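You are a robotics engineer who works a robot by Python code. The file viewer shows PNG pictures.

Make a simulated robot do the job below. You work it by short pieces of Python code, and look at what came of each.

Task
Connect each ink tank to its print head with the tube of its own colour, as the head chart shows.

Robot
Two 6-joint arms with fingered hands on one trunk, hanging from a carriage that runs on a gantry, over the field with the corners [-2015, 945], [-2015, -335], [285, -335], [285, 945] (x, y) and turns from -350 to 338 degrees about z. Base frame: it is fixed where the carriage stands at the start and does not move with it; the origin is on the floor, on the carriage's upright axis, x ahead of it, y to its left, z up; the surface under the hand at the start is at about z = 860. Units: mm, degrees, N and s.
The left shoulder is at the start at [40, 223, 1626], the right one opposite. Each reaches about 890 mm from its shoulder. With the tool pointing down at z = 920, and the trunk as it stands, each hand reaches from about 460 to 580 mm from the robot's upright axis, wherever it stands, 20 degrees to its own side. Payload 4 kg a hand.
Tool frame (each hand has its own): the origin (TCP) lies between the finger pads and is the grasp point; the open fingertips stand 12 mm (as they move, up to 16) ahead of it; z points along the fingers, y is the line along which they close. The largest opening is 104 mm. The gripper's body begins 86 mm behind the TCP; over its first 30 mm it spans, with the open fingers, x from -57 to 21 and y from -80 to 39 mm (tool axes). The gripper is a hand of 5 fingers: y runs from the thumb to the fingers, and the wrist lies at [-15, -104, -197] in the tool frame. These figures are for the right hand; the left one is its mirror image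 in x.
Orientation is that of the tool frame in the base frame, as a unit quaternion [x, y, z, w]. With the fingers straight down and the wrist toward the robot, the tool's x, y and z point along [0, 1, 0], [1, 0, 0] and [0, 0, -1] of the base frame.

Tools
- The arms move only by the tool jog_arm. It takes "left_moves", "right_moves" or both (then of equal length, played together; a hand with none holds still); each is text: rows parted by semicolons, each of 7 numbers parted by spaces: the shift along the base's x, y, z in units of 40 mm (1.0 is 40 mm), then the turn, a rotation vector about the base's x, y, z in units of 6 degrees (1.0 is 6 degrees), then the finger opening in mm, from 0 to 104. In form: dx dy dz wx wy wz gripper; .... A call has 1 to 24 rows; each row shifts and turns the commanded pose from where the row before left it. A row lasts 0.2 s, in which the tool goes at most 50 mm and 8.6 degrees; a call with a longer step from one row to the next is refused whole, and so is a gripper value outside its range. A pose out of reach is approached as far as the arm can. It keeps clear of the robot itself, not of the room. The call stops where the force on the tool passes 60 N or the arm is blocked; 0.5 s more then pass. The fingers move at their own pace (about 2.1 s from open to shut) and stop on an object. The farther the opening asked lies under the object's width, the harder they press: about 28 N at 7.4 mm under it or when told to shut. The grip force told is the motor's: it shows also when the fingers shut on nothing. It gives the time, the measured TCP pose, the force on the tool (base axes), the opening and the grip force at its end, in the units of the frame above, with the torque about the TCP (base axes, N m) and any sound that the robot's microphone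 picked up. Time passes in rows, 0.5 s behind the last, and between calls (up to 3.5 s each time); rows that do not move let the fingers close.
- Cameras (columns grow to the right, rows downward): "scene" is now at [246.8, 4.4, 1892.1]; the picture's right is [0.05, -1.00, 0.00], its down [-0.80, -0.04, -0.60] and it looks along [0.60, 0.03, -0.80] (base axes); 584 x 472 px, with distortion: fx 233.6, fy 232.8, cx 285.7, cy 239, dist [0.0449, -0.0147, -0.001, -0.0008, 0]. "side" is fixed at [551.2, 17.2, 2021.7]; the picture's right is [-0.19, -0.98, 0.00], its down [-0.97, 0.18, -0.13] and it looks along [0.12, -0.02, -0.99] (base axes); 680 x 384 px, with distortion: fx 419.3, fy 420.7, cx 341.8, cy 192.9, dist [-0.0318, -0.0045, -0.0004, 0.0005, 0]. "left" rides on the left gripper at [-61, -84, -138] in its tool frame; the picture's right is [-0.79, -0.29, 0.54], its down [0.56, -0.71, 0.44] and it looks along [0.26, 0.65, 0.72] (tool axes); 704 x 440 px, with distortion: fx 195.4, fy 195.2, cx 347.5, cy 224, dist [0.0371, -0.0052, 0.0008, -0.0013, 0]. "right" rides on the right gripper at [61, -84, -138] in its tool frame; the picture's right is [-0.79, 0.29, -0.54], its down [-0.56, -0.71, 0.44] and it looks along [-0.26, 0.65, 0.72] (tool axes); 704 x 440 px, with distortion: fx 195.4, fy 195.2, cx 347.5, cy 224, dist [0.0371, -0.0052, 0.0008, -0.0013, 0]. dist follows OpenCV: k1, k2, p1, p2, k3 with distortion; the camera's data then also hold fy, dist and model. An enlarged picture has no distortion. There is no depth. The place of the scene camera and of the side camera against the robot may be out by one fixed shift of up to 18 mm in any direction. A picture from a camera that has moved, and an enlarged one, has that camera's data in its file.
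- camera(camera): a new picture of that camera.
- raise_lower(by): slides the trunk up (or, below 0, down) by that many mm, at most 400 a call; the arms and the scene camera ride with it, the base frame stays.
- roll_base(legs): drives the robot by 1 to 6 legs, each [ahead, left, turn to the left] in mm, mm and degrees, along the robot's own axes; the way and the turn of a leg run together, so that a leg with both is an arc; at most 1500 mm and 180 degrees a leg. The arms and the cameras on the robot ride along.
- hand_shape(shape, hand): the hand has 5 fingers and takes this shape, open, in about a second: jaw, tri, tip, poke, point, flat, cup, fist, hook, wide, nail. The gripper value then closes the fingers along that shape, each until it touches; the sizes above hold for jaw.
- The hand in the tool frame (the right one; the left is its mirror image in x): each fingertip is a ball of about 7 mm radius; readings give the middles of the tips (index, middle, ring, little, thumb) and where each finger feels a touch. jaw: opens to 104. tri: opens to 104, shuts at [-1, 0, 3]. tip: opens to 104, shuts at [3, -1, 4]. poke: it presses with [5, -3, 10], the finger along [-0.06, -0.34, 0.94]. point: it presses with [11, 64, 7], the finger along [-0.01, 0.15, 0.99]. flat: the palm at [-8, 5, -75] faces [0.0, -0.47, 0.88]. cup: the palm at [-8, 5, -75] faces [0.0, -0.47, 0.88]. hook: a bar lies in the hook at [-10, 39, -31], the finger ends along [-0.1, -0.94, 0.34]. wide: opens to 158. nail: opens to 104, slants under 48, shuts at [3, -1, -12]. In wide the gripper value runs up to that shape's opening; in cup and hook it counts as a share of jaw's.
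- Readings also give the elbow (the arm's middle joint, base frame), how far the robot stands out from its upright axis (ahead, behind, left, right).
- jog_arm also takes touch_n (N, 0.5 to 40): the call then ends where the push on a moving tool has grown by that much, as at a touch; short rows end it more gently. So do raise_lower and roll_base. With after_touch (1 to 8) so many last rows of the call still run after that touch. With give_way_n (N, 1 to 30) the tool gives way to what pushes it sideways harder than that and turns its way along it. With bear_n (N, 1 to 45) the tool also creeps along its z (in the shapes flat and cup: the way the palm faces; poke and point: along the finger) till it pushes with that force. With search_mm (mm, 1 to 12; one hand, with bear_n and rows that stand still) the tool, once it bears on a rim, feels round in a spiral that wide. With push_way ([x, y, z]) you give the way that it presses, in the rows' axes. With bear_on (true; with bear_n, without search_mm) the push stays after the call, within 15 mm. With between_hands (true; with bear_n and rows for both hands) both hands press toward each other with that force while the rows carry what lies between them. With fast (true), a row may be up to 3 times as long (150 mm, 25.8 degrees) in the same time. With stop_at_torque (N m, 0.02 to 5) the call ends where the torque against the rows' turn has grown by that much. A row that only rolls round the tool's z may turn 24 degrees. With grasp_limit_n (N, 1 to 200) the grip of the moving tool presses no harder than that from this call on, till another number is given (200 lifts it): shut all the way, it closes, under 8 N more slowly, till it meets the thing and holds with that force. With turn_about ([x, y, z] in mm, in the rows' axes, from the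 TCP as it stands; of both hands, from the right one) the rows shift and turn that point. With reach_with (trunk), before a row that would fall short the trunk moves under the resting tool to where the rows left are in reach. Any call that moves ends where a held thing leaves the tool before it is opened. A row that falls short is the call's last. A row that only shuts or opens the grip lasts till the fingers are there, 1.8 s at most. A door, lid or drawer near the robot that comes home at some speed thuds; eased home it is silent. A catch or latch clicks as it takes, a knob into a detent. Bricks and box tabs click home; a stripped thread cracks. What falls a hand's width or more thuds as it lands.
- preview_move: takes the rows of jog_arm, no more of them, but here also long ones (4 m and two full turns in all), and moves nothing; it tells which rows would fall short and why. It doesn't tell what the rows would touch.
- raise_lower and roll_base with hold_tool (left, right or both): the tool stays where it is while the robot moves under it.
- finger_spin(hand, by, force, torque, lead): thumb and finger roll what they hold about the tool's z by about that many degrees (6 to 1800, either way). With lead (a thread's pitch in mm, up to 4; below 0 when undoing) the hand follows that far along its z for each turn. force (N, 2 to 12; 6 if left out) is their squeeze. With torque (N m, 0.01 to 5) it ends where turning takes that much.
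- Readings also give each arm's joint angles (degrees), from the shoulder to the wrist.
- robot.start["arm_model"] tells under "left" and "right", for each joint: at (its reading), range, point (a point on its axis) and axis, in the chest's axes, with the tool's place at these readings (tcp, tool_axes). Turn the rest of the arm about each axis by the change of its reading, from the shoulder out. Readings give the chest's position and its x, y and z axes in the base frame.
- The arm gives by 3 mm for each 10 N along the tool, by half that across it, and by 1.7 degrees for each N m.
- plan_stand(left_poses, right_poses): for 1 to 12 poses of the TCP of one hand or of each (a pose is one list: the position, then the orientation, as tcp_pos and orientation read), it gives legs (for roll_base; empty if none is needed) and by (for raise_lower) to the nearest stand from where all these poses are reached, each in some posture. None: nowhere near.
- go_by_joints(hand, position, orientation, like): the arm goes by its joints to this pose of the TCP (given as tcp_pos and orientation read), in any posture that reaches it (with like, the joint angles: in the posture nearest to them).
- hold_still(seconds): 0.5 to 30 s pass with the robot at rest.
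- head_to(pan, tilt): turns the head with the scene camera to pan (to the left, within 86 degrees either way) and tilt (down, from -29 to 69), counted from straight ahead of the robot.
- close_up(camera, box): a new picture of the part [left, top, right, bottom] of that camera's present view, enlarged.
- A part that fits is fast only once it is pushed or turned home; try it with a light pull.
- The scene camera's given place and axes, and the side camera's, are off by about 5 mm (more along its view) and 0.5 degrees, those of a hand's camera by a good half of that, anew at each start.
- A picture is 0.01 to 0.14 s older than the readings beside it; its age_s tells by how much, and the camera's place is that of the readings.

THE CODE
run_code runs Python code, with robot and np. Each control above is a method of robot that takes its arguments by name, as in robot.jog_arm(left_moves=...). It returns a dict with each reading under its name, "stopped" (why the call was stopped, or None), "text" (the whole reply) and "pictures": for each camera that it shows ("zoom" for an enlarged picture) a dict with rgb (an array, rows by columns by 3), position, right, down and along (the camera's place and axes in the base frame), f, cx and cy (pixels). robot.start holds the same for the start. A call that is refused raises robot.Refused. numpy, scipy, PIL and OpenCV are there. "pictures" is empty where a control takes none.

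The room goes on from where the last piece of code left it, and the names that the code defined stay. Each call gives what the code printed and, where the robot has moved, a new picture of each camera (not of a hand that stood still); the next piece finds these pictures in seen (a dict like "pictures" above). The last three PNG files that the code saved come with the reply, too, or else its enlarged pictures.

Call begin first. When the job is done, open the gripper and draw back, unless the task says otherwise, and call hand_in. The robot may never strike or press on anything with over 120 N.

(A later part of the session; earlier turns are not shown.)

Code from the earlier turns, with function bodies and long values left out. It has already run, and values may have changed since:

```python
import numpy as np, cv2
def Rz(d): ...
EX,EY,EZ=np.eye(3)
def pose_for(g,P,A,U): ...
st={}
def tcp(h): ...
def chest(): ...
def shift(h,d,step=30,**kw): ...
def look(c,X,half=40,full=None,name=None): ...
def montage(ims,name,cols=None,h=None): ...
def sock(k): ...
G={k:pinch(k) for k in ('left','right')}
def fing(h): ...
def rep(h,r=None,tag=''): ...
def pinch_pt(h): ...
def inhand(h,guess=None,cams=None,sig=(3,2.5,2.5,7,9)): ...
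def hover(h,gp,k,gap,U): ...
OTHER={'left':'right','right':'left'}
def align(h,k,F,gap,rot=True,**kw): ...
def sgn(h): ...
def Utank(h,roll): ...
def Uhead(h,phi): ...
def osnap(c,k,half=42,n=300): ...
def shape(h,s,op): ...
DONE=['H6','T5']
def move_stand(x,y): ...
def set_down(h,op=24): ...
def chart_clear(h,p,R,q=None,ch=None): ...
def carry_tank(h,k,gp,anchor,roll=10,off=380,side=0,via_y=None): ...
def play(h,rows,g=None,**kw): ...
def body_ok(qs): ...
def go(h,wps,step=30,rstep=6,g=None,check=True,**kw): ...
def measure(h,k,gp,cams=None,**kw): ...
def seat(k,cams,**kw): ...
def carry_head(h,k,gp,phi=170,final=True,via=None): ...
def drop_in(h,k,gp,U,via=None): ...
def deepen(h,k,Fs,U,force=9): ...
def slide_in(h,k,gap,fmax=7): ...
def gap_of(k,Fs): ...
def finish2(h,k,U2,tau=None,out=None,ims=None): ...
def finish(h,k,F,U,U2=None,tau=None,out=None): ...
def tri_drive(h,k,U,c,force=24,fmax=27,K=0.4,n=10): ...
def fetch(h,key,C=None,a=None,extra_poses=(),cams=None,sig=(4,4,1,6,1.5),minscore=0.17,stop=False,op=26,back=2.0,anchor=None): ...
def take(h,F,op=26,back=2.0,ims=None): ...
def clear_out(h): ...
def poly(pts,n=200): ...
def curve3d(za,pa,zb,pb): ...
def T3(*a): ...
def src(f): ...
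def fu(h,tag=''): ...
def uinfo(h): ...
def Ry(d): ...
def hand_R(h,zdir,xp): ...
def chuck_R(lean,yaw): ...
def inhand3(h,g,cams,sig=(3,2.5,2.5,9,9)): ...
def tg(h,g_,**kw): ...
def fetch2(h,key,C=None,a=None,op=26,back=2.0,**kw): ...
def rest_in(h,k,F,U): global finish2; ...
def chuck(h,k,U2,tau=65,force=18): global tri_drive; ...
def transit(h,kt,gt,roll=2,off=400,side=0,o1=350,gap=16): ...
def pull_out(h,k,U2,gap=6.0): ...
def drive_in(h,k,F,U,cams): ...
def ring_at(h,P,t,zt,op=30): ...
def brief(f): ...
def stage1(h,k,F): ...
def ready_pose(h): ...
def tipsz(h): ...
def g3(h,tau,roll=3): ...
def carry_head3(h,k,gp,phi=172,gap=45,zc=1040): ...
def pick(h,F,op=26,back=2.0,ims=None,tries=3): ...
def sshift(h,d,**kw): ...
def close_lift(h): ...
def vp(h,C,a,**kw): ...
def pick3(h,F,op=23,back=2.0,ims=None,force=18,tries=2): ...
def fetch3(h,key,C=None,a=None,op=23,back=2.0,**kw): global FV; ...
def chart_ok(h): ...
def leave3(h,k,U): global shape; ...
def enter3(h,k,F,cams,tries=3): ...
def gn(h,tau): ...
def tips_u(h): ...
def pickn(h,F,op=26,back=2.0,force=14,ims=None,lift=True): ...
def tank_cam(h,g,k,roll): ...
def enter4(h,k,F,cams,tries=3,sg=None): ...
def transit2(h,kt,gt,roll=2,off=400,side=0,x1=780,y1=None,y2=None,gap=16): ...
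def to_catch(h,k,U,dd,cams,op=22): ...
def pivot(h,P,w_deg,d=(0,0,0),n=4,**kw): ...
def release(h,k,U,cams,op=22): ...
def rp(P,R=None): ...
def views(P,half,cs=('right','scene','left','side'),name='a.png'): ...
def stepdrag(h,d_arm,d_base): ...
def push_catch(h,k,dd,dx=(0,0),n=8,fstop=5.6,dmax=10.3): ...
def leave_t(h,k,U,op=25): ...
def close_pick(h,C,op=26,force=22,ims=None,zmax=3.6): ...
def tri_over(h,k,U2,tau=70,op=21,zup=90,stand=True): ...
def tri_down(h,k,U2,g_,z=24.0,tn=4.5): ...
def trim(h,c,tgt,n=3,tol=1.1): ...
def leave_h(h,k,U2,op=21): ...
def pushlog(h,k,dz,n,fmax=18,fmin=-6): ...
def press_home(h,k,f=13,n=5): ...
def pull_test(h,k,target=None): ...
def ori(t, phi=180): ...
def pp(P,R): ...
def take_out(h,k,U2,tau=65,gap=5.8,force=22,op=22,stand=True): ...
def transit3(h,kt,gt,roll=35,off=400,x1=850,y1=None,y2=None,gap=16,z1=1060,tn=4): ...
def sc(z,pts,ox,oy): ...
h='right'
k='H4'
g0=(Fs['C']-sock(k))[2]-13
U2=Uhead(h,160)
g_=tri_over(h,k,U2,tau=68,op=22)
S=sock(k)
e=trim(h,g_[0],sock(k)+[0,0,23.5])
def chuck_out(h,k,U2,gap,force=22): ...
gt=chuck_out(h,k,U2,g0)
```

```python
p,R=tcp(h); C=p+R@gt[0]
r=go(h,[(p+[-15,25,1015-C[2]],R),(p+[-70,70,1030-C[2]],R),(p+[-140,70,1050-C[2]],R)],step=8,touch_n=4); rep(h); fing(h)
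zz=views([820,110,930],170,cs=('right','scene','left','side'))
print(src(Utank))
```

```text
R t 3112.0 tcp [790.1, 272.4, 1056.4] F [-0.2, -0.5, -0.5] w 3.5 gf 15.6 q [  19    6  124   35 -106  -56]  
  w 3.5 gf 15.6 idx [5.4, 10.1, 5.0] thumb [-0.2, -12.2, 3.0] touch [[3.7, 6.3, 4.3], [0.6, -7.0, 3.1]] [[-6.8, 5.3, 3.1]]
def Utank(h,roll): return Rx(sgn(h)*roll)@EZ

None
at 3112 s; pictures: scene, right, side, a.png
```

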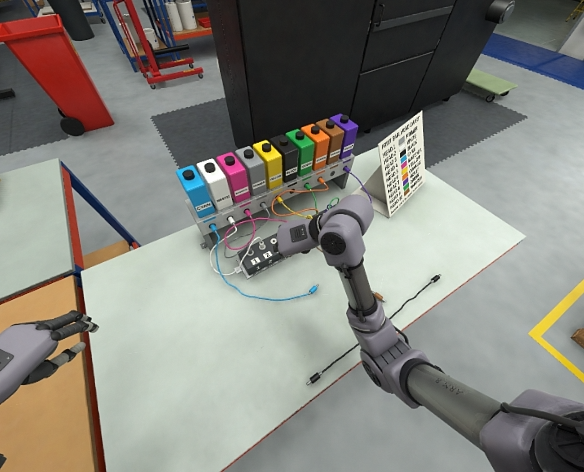

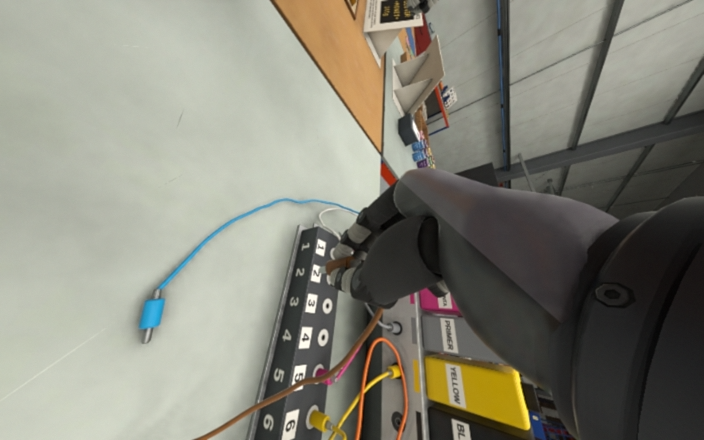

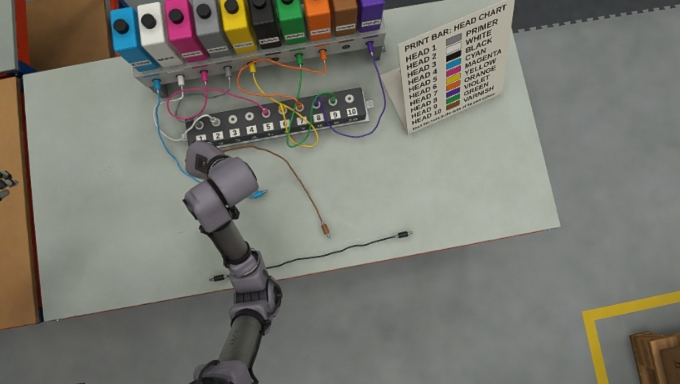

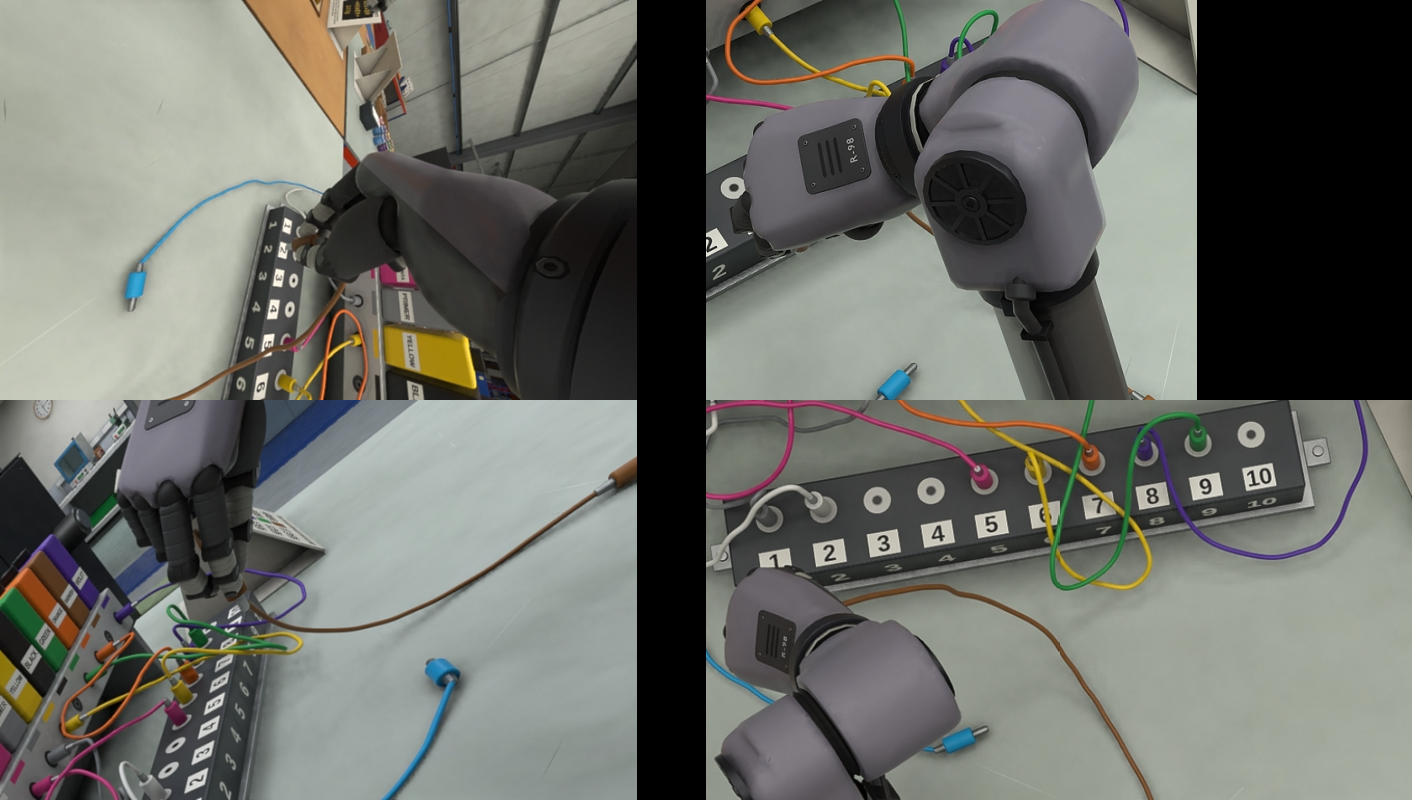

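```python
kt='T9'; S=sock(kt); s=sgn(h); U=Utank(h,35)
ps=[pose_for(gt,[770,-10,1080],[0,s*0.6,-0.8],[0,s*0.8,0.6]),pose_for(gt,[890,-46,1080],Rz(s*40)@[0.94,0,-0.34],Rz(s*40)@[0.34,0,0.94]),pose_for(gt,S+[-90,0,70],EX,U),hover(h,gt,kt,16,U),hover(h,gt,kt,-14,U)]
A_=np.array([828,-213,860.]);B_=np.array([973,-182,1123.])
def dchart(P):
    t=np.clip((P-A_)@(B_-A_)/((B_-A_)@(B_-A_)),0,1); return np.linalg.norm(P-A_-t*(B_-A_))
for p,R in ps:
    out=[]
    for nm,q in (('cam',[61,-84,-138]),('wrist',[-15,-104,-197]),('heel',[-57,-80,-100]),('little',[-58,30,-40]),('thumb',[0,-68,-60])):
        P=p+R@np.array(q,float); out.append('%s %s d%.0f'%(nm,P.round().astype(int).tolist(),dchart(P)))
    print(' | '.join(out))
```

```text
cam [685, -1, 1236] d358 | wrist [664, -93, 1266] d351 | heel [689, -100, 1161] d282 | little [799, -81, 1105] d181 | thumb [701, -33, 1142] d295
cam [775, -31, 1215] d265 | wrist [691, -75, 1190] d302 | heel [746, -61, 1098] d230 | little [853, -115, 1062] d108 | thumb [805, -28, 1120] d218
cam [836, -70, 1191] d190 | wrist [757, -22, 1157] d265 | heel [837, -3, 1087] d214 | little [893, -83, 1008] d114 | thumb [892, -37, 1115] d163
cam [883, -70, 1121] d140 | wrist [804, -22, 1087] d215 | heel [884, -3, 1017] d194 | little [940, -83, 938] d132 | thumb [939, -37, 1045] d153
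cam [913, -70, 1121] d125 | wrist [834, -22, 1087] d199 | heel [914, -3, 1017] d191 | little [970, -83, 938] d145 | thumb [969, -37, 1045] d155
at 3112 s; pictures: none, as the robot has not moved
```

```python
U=transit3(h,kt,gt,roll=35,x1=775,y1=265,y2=-10,z1=1080)
print(chest()[0])
zz=views(sock(kt)+[-40,0,0],70,cs=('right','scene','left','side'))
```

```text
rolled [281.7, 220.0, 1345.7] [280.2, 217.7, 0.5] None []
  w 3.0 gf 15.6 idx [5.4, 10.1, 5.0] thumb [-0.2, -12.2, 3.0] touch [[4.3, 6.1, 5.4], [0.1, -6.5, 3.1]] [[-7.7, 3.2, 3.0]]
rolled [279.0, 315.8, 1345.0] [279.0, 318.0, 0.4] None []
held R t 3121.9 tcp [774.2, -12.3, 1087.0] F [0.5, -0.6, -0.4] w 3.2 gf 15.5 q [ 10  43 126  51 -83  35]  
hover R t 3132.7 tcp [996.0, -81.8, 989.1] F [-0.7, 0.2, 0.1] w 2.3 gf 15.6 q [ 26   8  70 -21 -45 145]  
  w 2.3 gf 15.6 idx [5.3, 9.0, 5.2] thumb [-0.8, -11.8, 2.9] touch [[4.4, 5.3, 5.0], [-1.8, -7.4, 3.0]] [[-7.5, 4.6, 3.4]]
[ 278.9  316.1 1345. ]
at 3133 s; pictures: scene, right, left, side, a.png
```

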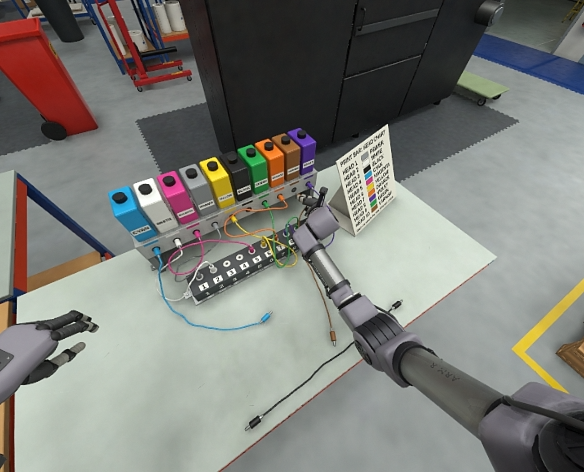

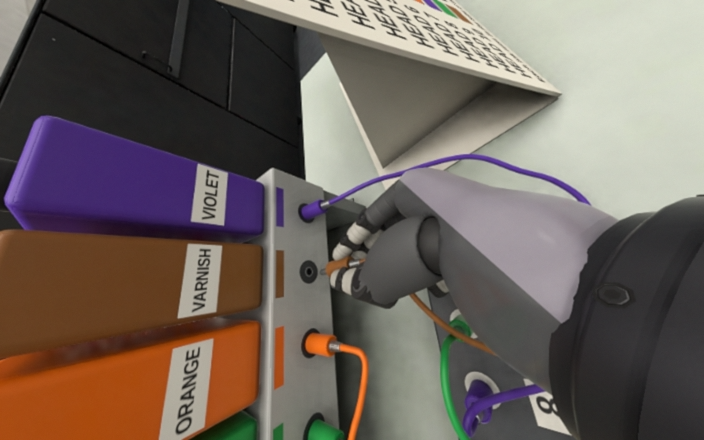

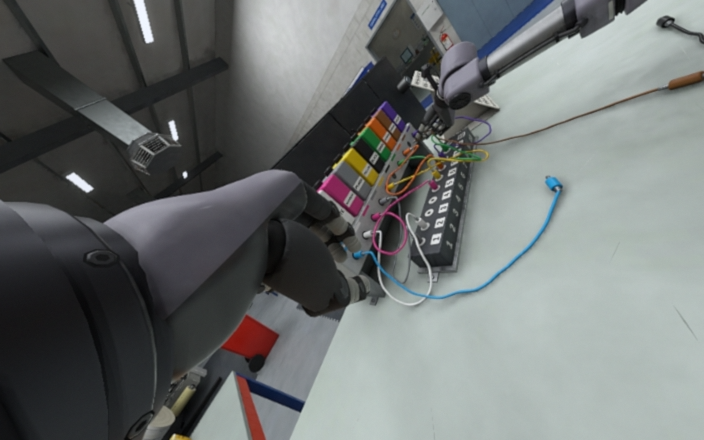

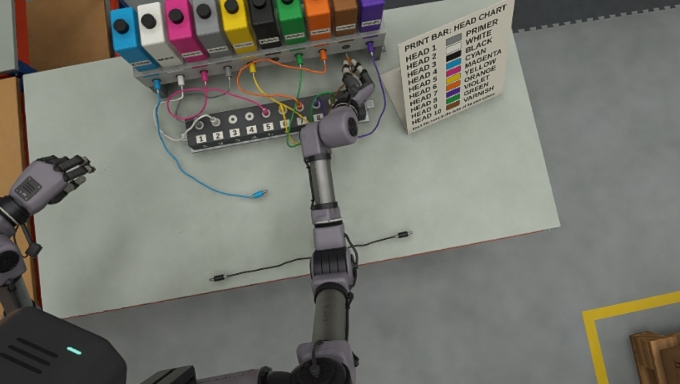

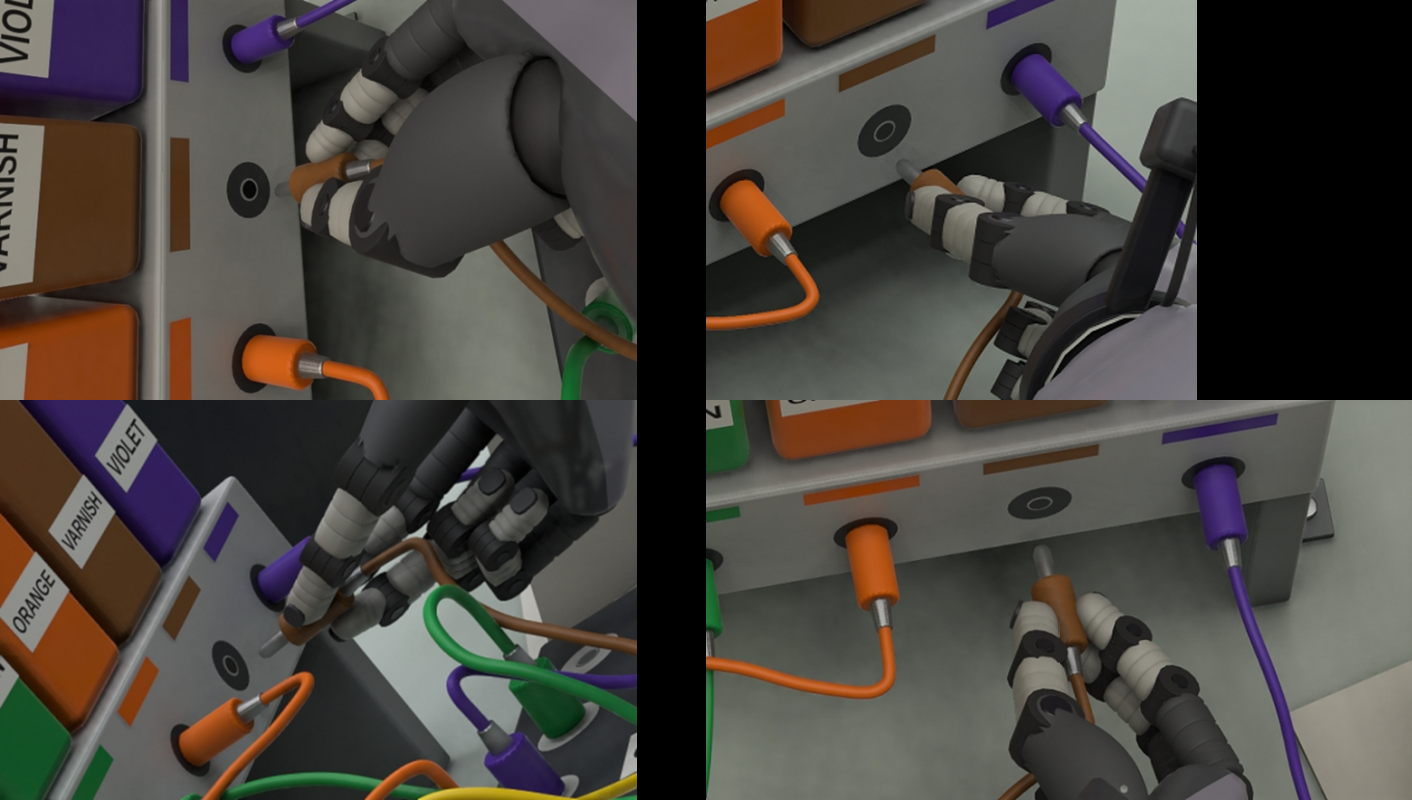

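```python
cams=[h,OTHER[h],'side']
F=measure(h,kt,gt,cams=cams,sig=(2,2,2,5,6))
align(h,kt,F,12); F=measure(h,kt,F['g'],cams=cams,sig=(2,2,2,4,5)); montage(F['ims'],'a.png',h=300); rep(h); fing(h)
```

```text
[('right', [-1.0, -0.0, -1.3], ['T9']), ('left', [0.0, 0.4, 0.0], ['T9', 'T6']), ('side', [0.0, 0.0, -0.0], ['T9', 'T6'])]
meas lat [ 0.    2.45 -2.98] gap 14.5 axis [ 1.    0.07 -0.05] ang 4.6 score [0.23, 0.3, 0.3] | inhand [  9.44  -1.56 -19.01] [ -3.17 -46.46]
[('right', [-1.4, 0.0, -1.8], ['T9']), ('left', [0.1, 0.4, 0.1], ['T9', 'T6']), ('side', [0.0, 0.0, 0.0], ['T9', 'T6'])]
meas lat [0.   0.28 0.37] gap 12.2 axis [ 1. -0.  0.] ang 0.3 score [0.24, 0.3, 0.29] | inhand [  9.59  -0.74 -18.63] [ -3.11 -46.56]
 R t 3133.7 tcp [998.8, -82.1, 990.5] F [-0.6, 0.1, 0.2] w 2.3 gf 14.9 q [ 26   6  68 -29 -43 154]  
  w 2.3 gf 14.9 idx [5.3, 9.0, 5.2] thumb [-0.8, -11.8, 2.9] touch [[4.0, 5.1, 5.3], [-1.5, -6.9, 2.6]] [[-6.7, 2.8, 3.2]]
at 3135 s; pictures: scene, right, side, a.png
```

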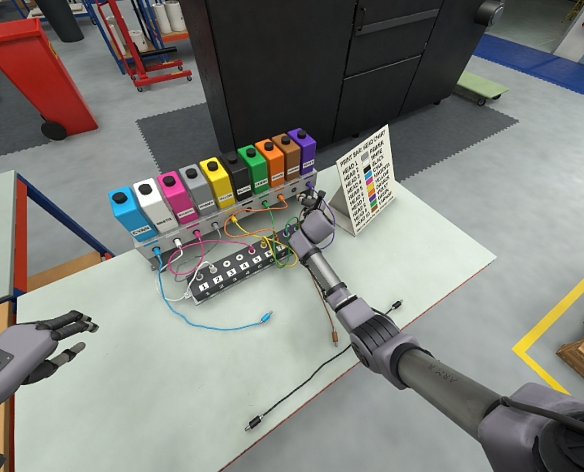

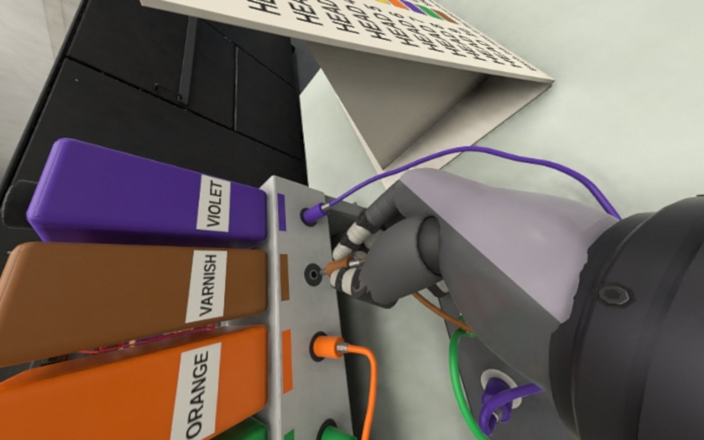

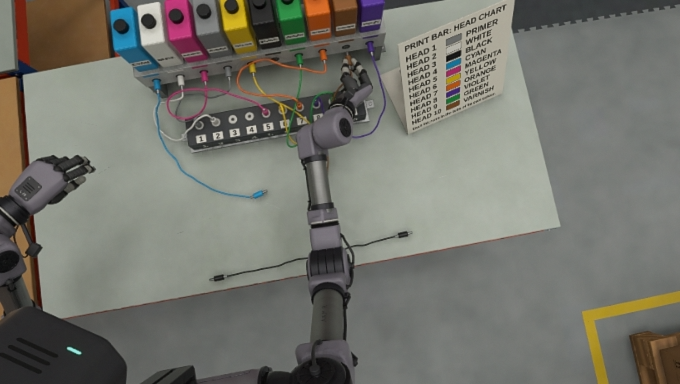

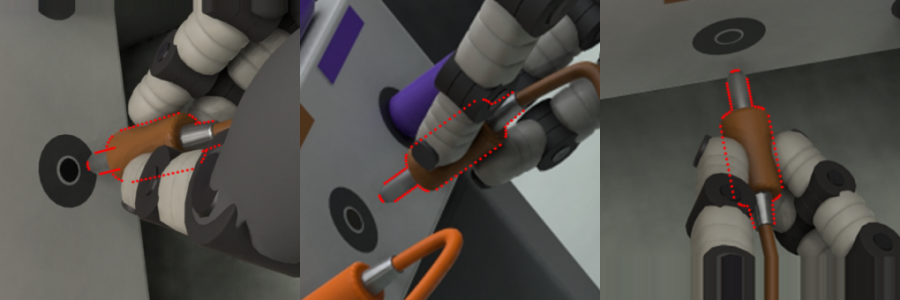

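```python
ok,F=drive_in(h,kt,F,U,cams); print(ok,DONE); rep(h)
```

```text
[('right', [-1.1, 0.9, -1.5], ['T9']), ('left', [0.1, 0.4, 0.1], ['T9', 'T6']), ('side', [0.0, 0.0, -0.0], ['T9', 'T6'])]
meas lat [ 0.   -0.07 -0.72] gap 4.7 axis [ 1.   -0.01 -0.01] ang 0.6 score [0.27, 0.3, 0.29] | inhand [  9.01  -1.16 -19.91] [ -3.58 -46.44]
[('right', [-1.0, 0.8, -1.3], ['T9']), ('left', [0.1, 0.4, 0.1], ['T9', 'T6']), ('side', [0.0, 0.0, 0.0], ['T9', 'T6'])]
meas lat [0.   0.76 0.84] gap 2.1 axis [1.   0.01 0.  ] ang 0.4 score [0.28, 0.31, 0.23] | inhand [  9.4   -2.18 -20.61] [ -3.21 -46.66]
[('right', [-1.6, 1.3, -2.1], ['T9']), ('left', [0.2, 0.5, 0.1], ['T9', 'T6']), ('side', [0.0, 0.0, 0.0], ['T9', 'T6'])]
meas lat [ 0.   -0.07  0.23] gap 2.6 axis [1.   0.01 0.  ] ang 0.4 score [0.29, 0.3, 0.23] | inhand [  8.66  -1.7  -19.71] [ -3.32 -46.45]
slide R t 3139.3 tcp [1015.8, -84.5, 990.7] F [-0.7, -0.4, 0.5] w 1.1 gf 21.6 q [ 30   6  62 -29 -40 154] touch row 10 
depth 4.9 M [ 0. 36. 42.]
  push fa 17.8 fu 2.0 ft -4.5 | back 16.0 u 2.4 t 2.4 | Mu -87 Mt -10 | th [-1.6, -12.2, 5.0] touch xx--x gf 24  
  push fa 14.4 fu 1.7 ft -0.5 | back 11.3 u 1.5 t 2.4 | Mu -65 Mt -20 | th [-1.6, -12.2, 5.0] touch xx--x gf 24 ['heard: snap'] 
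snap True
  eased 9.8
True ['H6', 'T5', 'H8', 'T10', 'H9', 'T7', 'T4', 'H1', 'T2', 'H2', 'T3', 'H5', 'T1', 'T8', 'H7', 'T9']
 R t 3146.8 tcp [1024.9, -84.7, 990.4] F [-9.8, -1.2, 0.2] w 0.1 gf 23.6 q [ 32   6  58 -31 -40 156]
at 3147 s; pictures: scene, right, side, a.png
```

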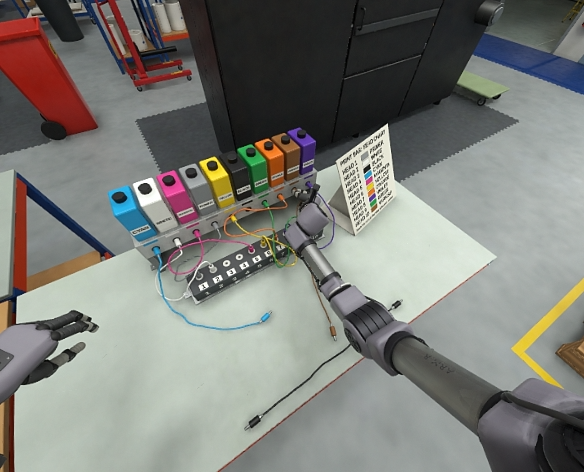

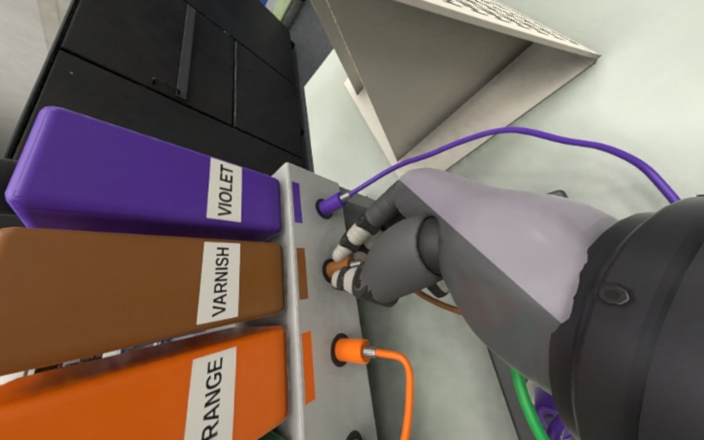

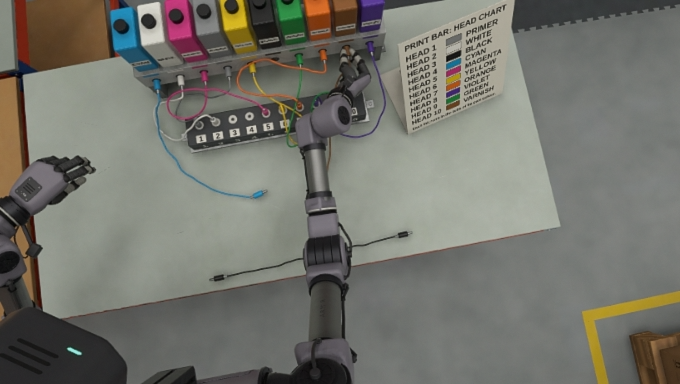

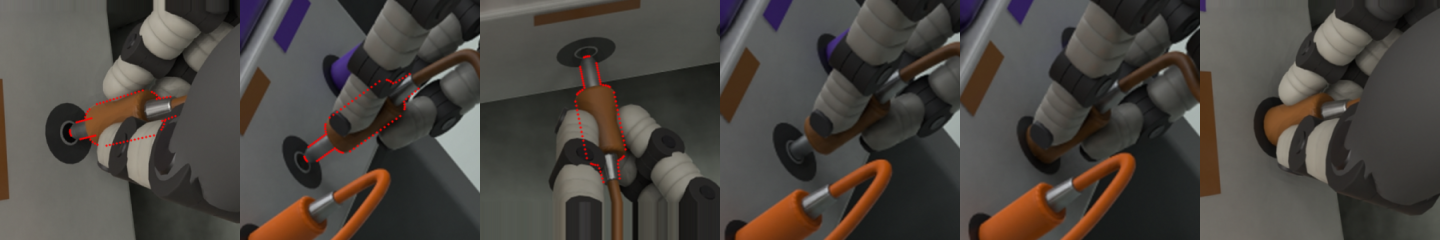

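```python
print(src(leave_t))
s_=leave_t(h,kt,U); print(s_)
zz=views(sock(kt)+[-110,20,0],100,cs=('right','scene','left','side'),name='b.png')
```

```text
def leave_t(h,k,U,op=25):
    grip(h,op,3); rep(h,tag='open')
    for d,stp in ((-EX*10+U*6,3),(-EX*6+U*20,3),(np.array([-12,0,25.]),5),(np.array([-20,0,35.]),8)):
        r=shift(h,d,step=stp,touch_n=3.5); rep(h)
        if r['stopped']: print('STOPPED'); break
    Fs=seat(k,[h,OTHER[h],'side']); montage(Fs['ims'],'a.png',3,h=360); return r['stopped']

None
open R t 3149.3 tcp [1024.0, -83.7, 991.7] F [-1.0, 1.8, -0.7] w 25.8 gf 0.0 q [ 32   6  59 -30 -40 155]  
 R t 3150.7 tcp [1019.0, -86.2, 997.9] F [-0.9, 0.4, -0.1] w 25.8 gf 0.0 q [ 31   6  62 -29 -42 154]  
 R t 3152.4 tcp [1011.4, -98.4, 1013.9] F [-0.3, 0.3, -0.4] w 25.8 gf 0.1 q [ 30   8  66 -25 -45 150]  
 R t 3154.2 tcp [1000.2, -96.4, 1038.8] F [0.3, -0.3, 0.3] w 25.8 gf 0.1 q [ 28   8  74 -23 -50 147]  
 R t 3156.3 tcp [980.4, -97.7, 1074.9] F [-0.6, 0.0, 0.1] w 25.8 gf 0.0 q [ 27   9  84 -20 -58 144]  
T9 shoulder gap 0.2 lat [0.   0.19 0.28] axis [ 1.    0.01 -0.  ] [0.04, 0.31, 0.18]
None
at 3156 s; pictures: scene, right, side, a.png, b.png
```

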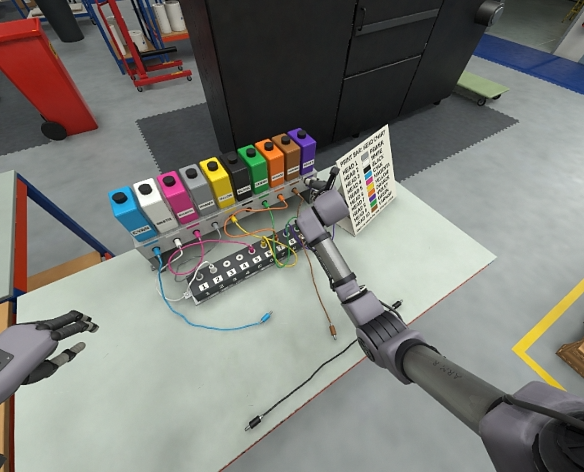

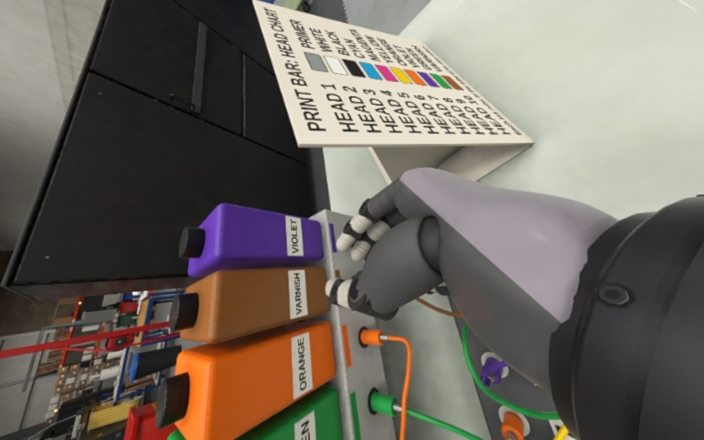

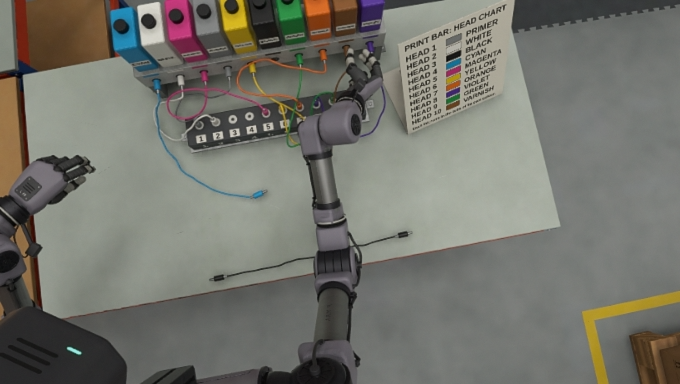

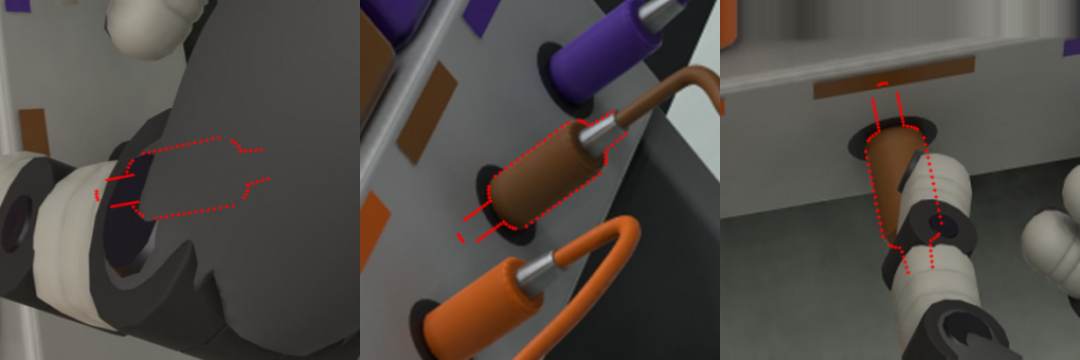

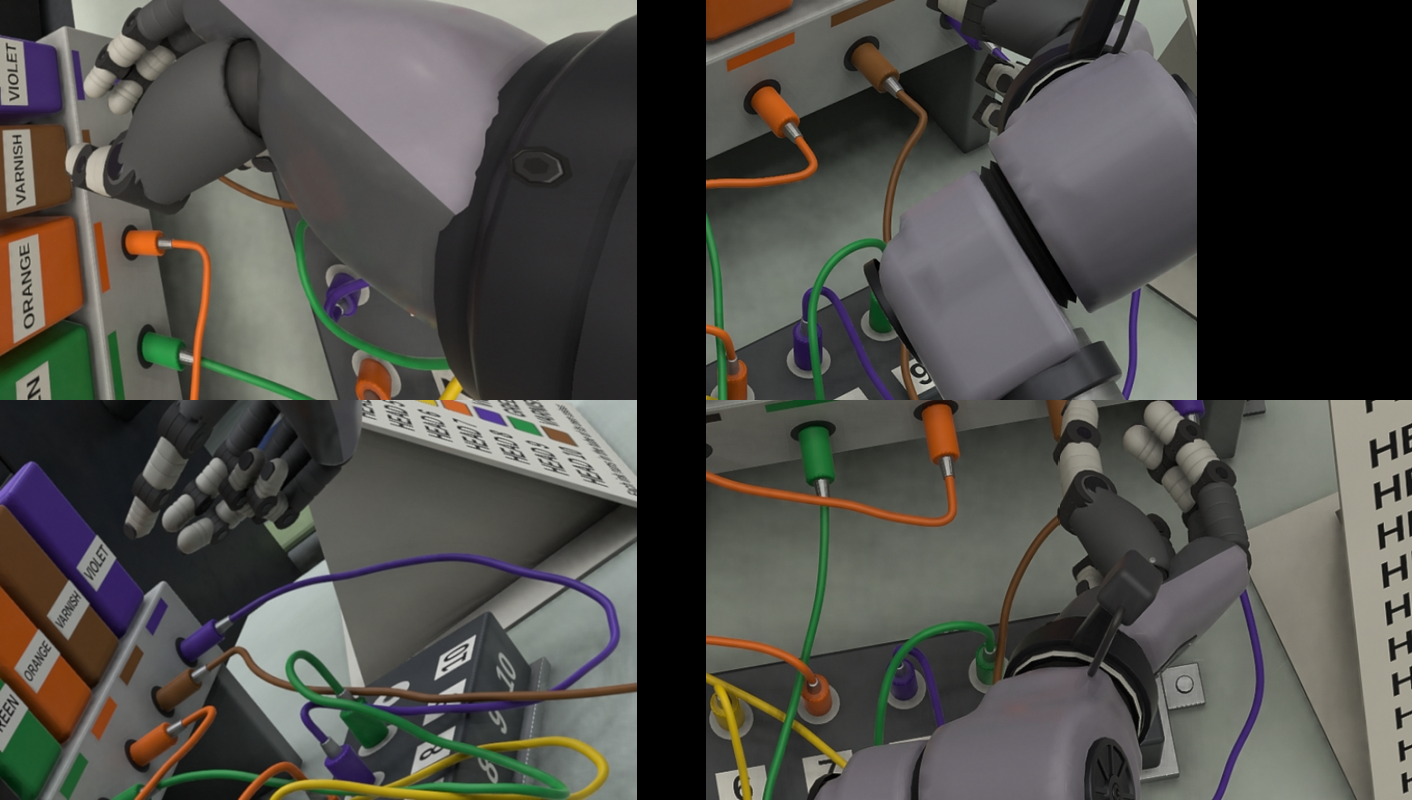

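```python
clear_out(h); rep(h)
z1=look('side',[800,100,900],420)
shape(h,'nail',26)
FV=fetch(h,'blackL',stop=True,op=26)[0]
print(chest()[0],FV['C'],FV['a'])
montage([z1['rgb']],'b.png',1,h=600)
```

```text
obs R t 3161.1 tcp [791.0, 80.8, 1086.8] F [0.8, 0.6, 0.4] w 25.8 gf 0.2 q [ 14  24 126  44 -89  51]  
 R t 3161.1 tcp [791.0, 80.8, 1086.8] F [0.8, 0.6, 0.4] w 25.8 gf 0.2 q [ 14  24 126  44 -89  51]  
stand 9.4 130 550 [[-16, 0, 119, 20, -65, 18], [-15, 18, 131, 29, -73, 34], [-10, 26, 142, 33, -84, 46]]
rolled [131.9, 553.3, 1344.8] [129.0, 552.3, 0.2] None []
plug [521.73 361.13 867.1 ] dir 91.6 pitch 0.2 score [0.49, 0.4] off [-0.21  0.55]
STOPPED after view
[ 131.7  553.4 1344.8] [521.73 361.13 867.1 ] [-0.03  1.    0.  ]
at 3170 s; pictures: scene, right, left, side, a.png, b.png
```

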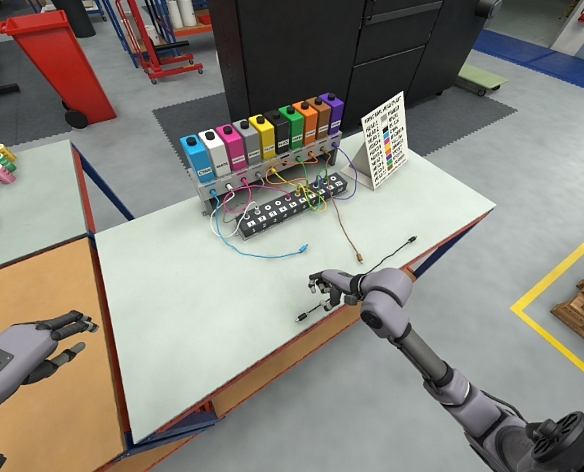

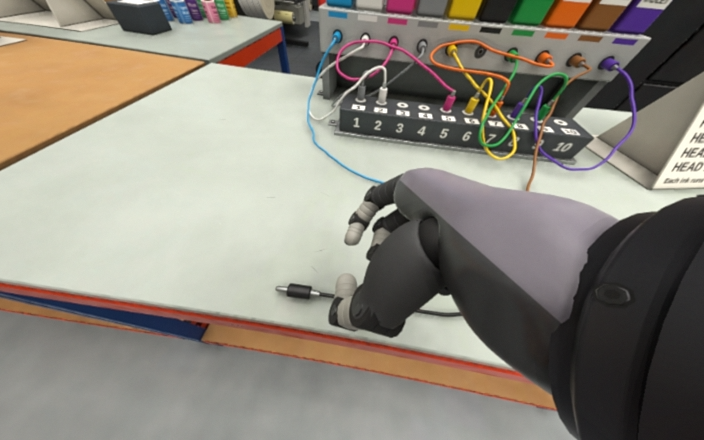

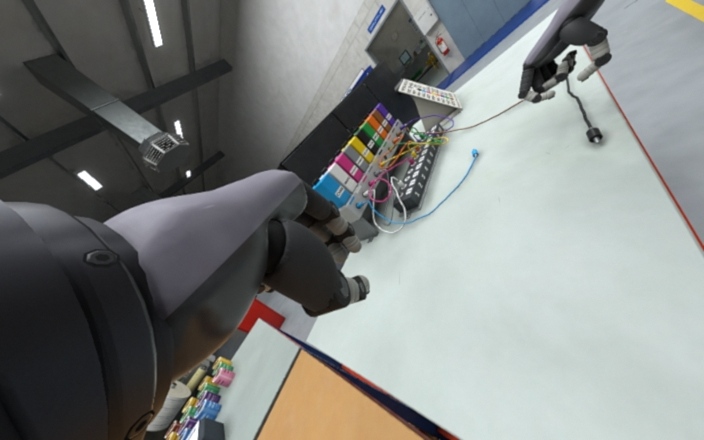

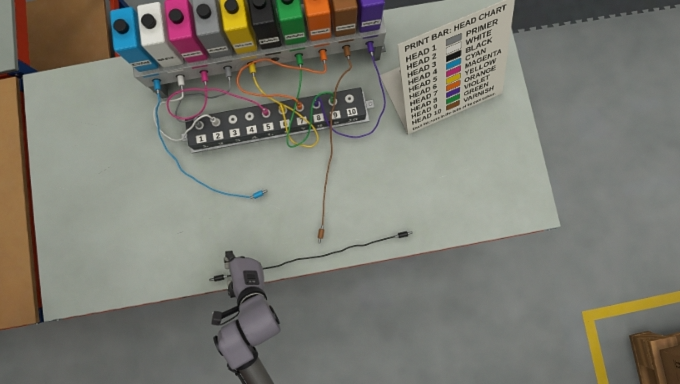

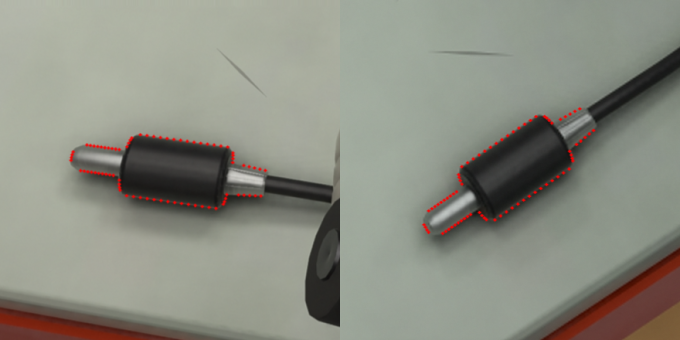

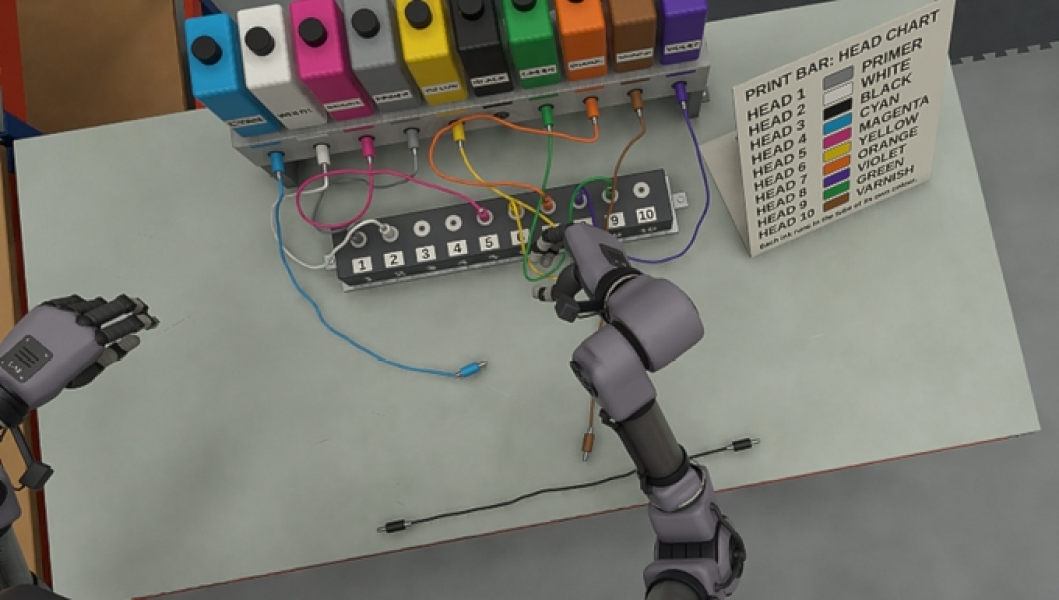

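```python
gp,ims=pickn(h,FV,op=25,ims=FV['ims'],force=24); print(gp)
```

```text
down R t 3174.4 tcp [522.1, 361.5, 855.9] F [-0.2, -0.3, 1.2] w 26.0 gf 0.1 q [-17   0 120  19 -64  20] touch row 11 
  pinch-C [-0.27 -0.52  1.77]
  w 26.0 gf 0.1 idx [7.0, 18.8, -12.7] thumb [0.3, -19.4, -13.1] touch [None, [-4.1, -13.4, -5.5]] []
  tips z idx 866.7 mid 889.5 th 867.3 F [-0.6, 0.5, 2.6] touch [False, False, False, False, True] w 26.0 gf 0.1
  tips z idx 866.8 mid 896.1 th 867.0 F [-1.0, 0.4, 2.5] touch [True, False, False, False, True] w 10.6 gf 5.1
  w 8.4 gf 10.5 idx [7.0, 8.1, -12.5] thumb [-0.5, -14.6, -14.1] touch [[4.9, 3.9, -12.5], [0.3, -10.7, -11.6]] []
inhand dC(a,lat,u) [ 2.41  1.41 -2.09] yaw,pitch [6.49 6.25] score [0.46, 0.3] off [ 0.41 -1.09]
  plug beyond tips 2.5
(array([ 4.48, -2.71, -9.74]), array([ 0.86, -0.32,  0.39]), array([ 0.4 , -0.04, -0.91]))
at 3180 s; pictures: scene, right, side, a.png
```

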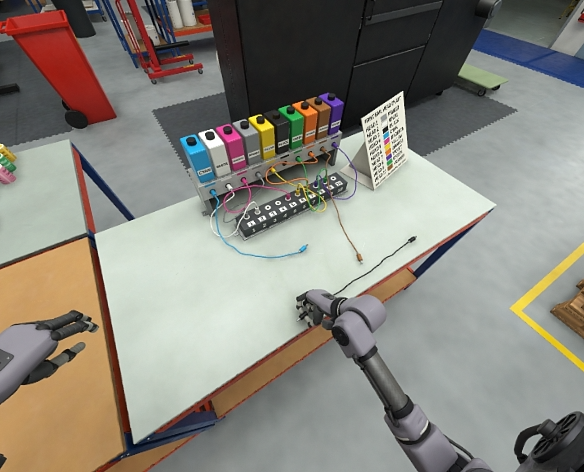

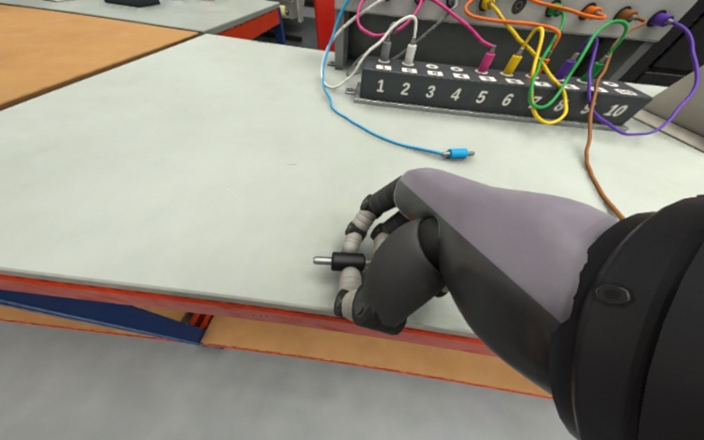

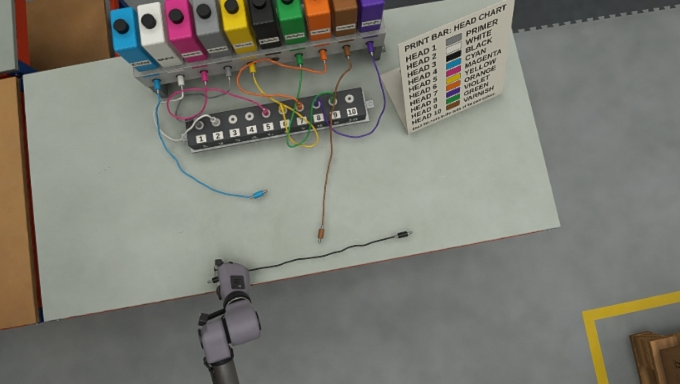

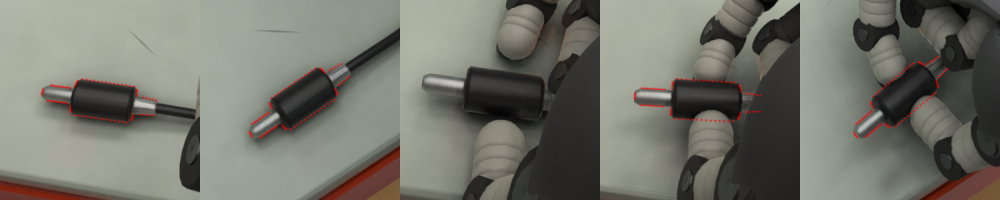

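```python
P=pinch_pt(h)
shift(h,[60,-35,1070-P[2]],step=12); tipsz(h)
z1=look('side',[700,100,900],330)
move_stand(280,492); tipsz(h)
Fi=inhand(h); print(Fi['g'][0],(Fi['g'][0]-tips_u(h))@G[h][2])
z2=look('side',[700,100,900],330)
montage([z1['rgb'],z2['rgb']]+Fi['ims'],'a.png',2,h=400)
```

```text
tips z idx 1071.9 mid 1103.6 th 1070.6 F [-0.5, -0.1, -0.4] touch [True, False, False, False, True] w 7.9 gf 11.0
rolled [279.7, 489.8, 1344.5] [274.9, 490.2, 0.2] None []
  tips z idx 1070.6 mid 1102.3 th 1069.3 F [-0.5, -0.1, 0.2] touch [True, False, False, False, True] w 7.9 gf 10.7
inhand dC(a,lat,u) [4.48 0.56 0.62] yaw,pitch [4.89 6.66] score [0.56, 0.56] off [2.24 0.01]
[  7.75  -2.52 -11.02] 0.7299277317982663
at 3188 s; pictures: scene, right, left, side, a.png
```

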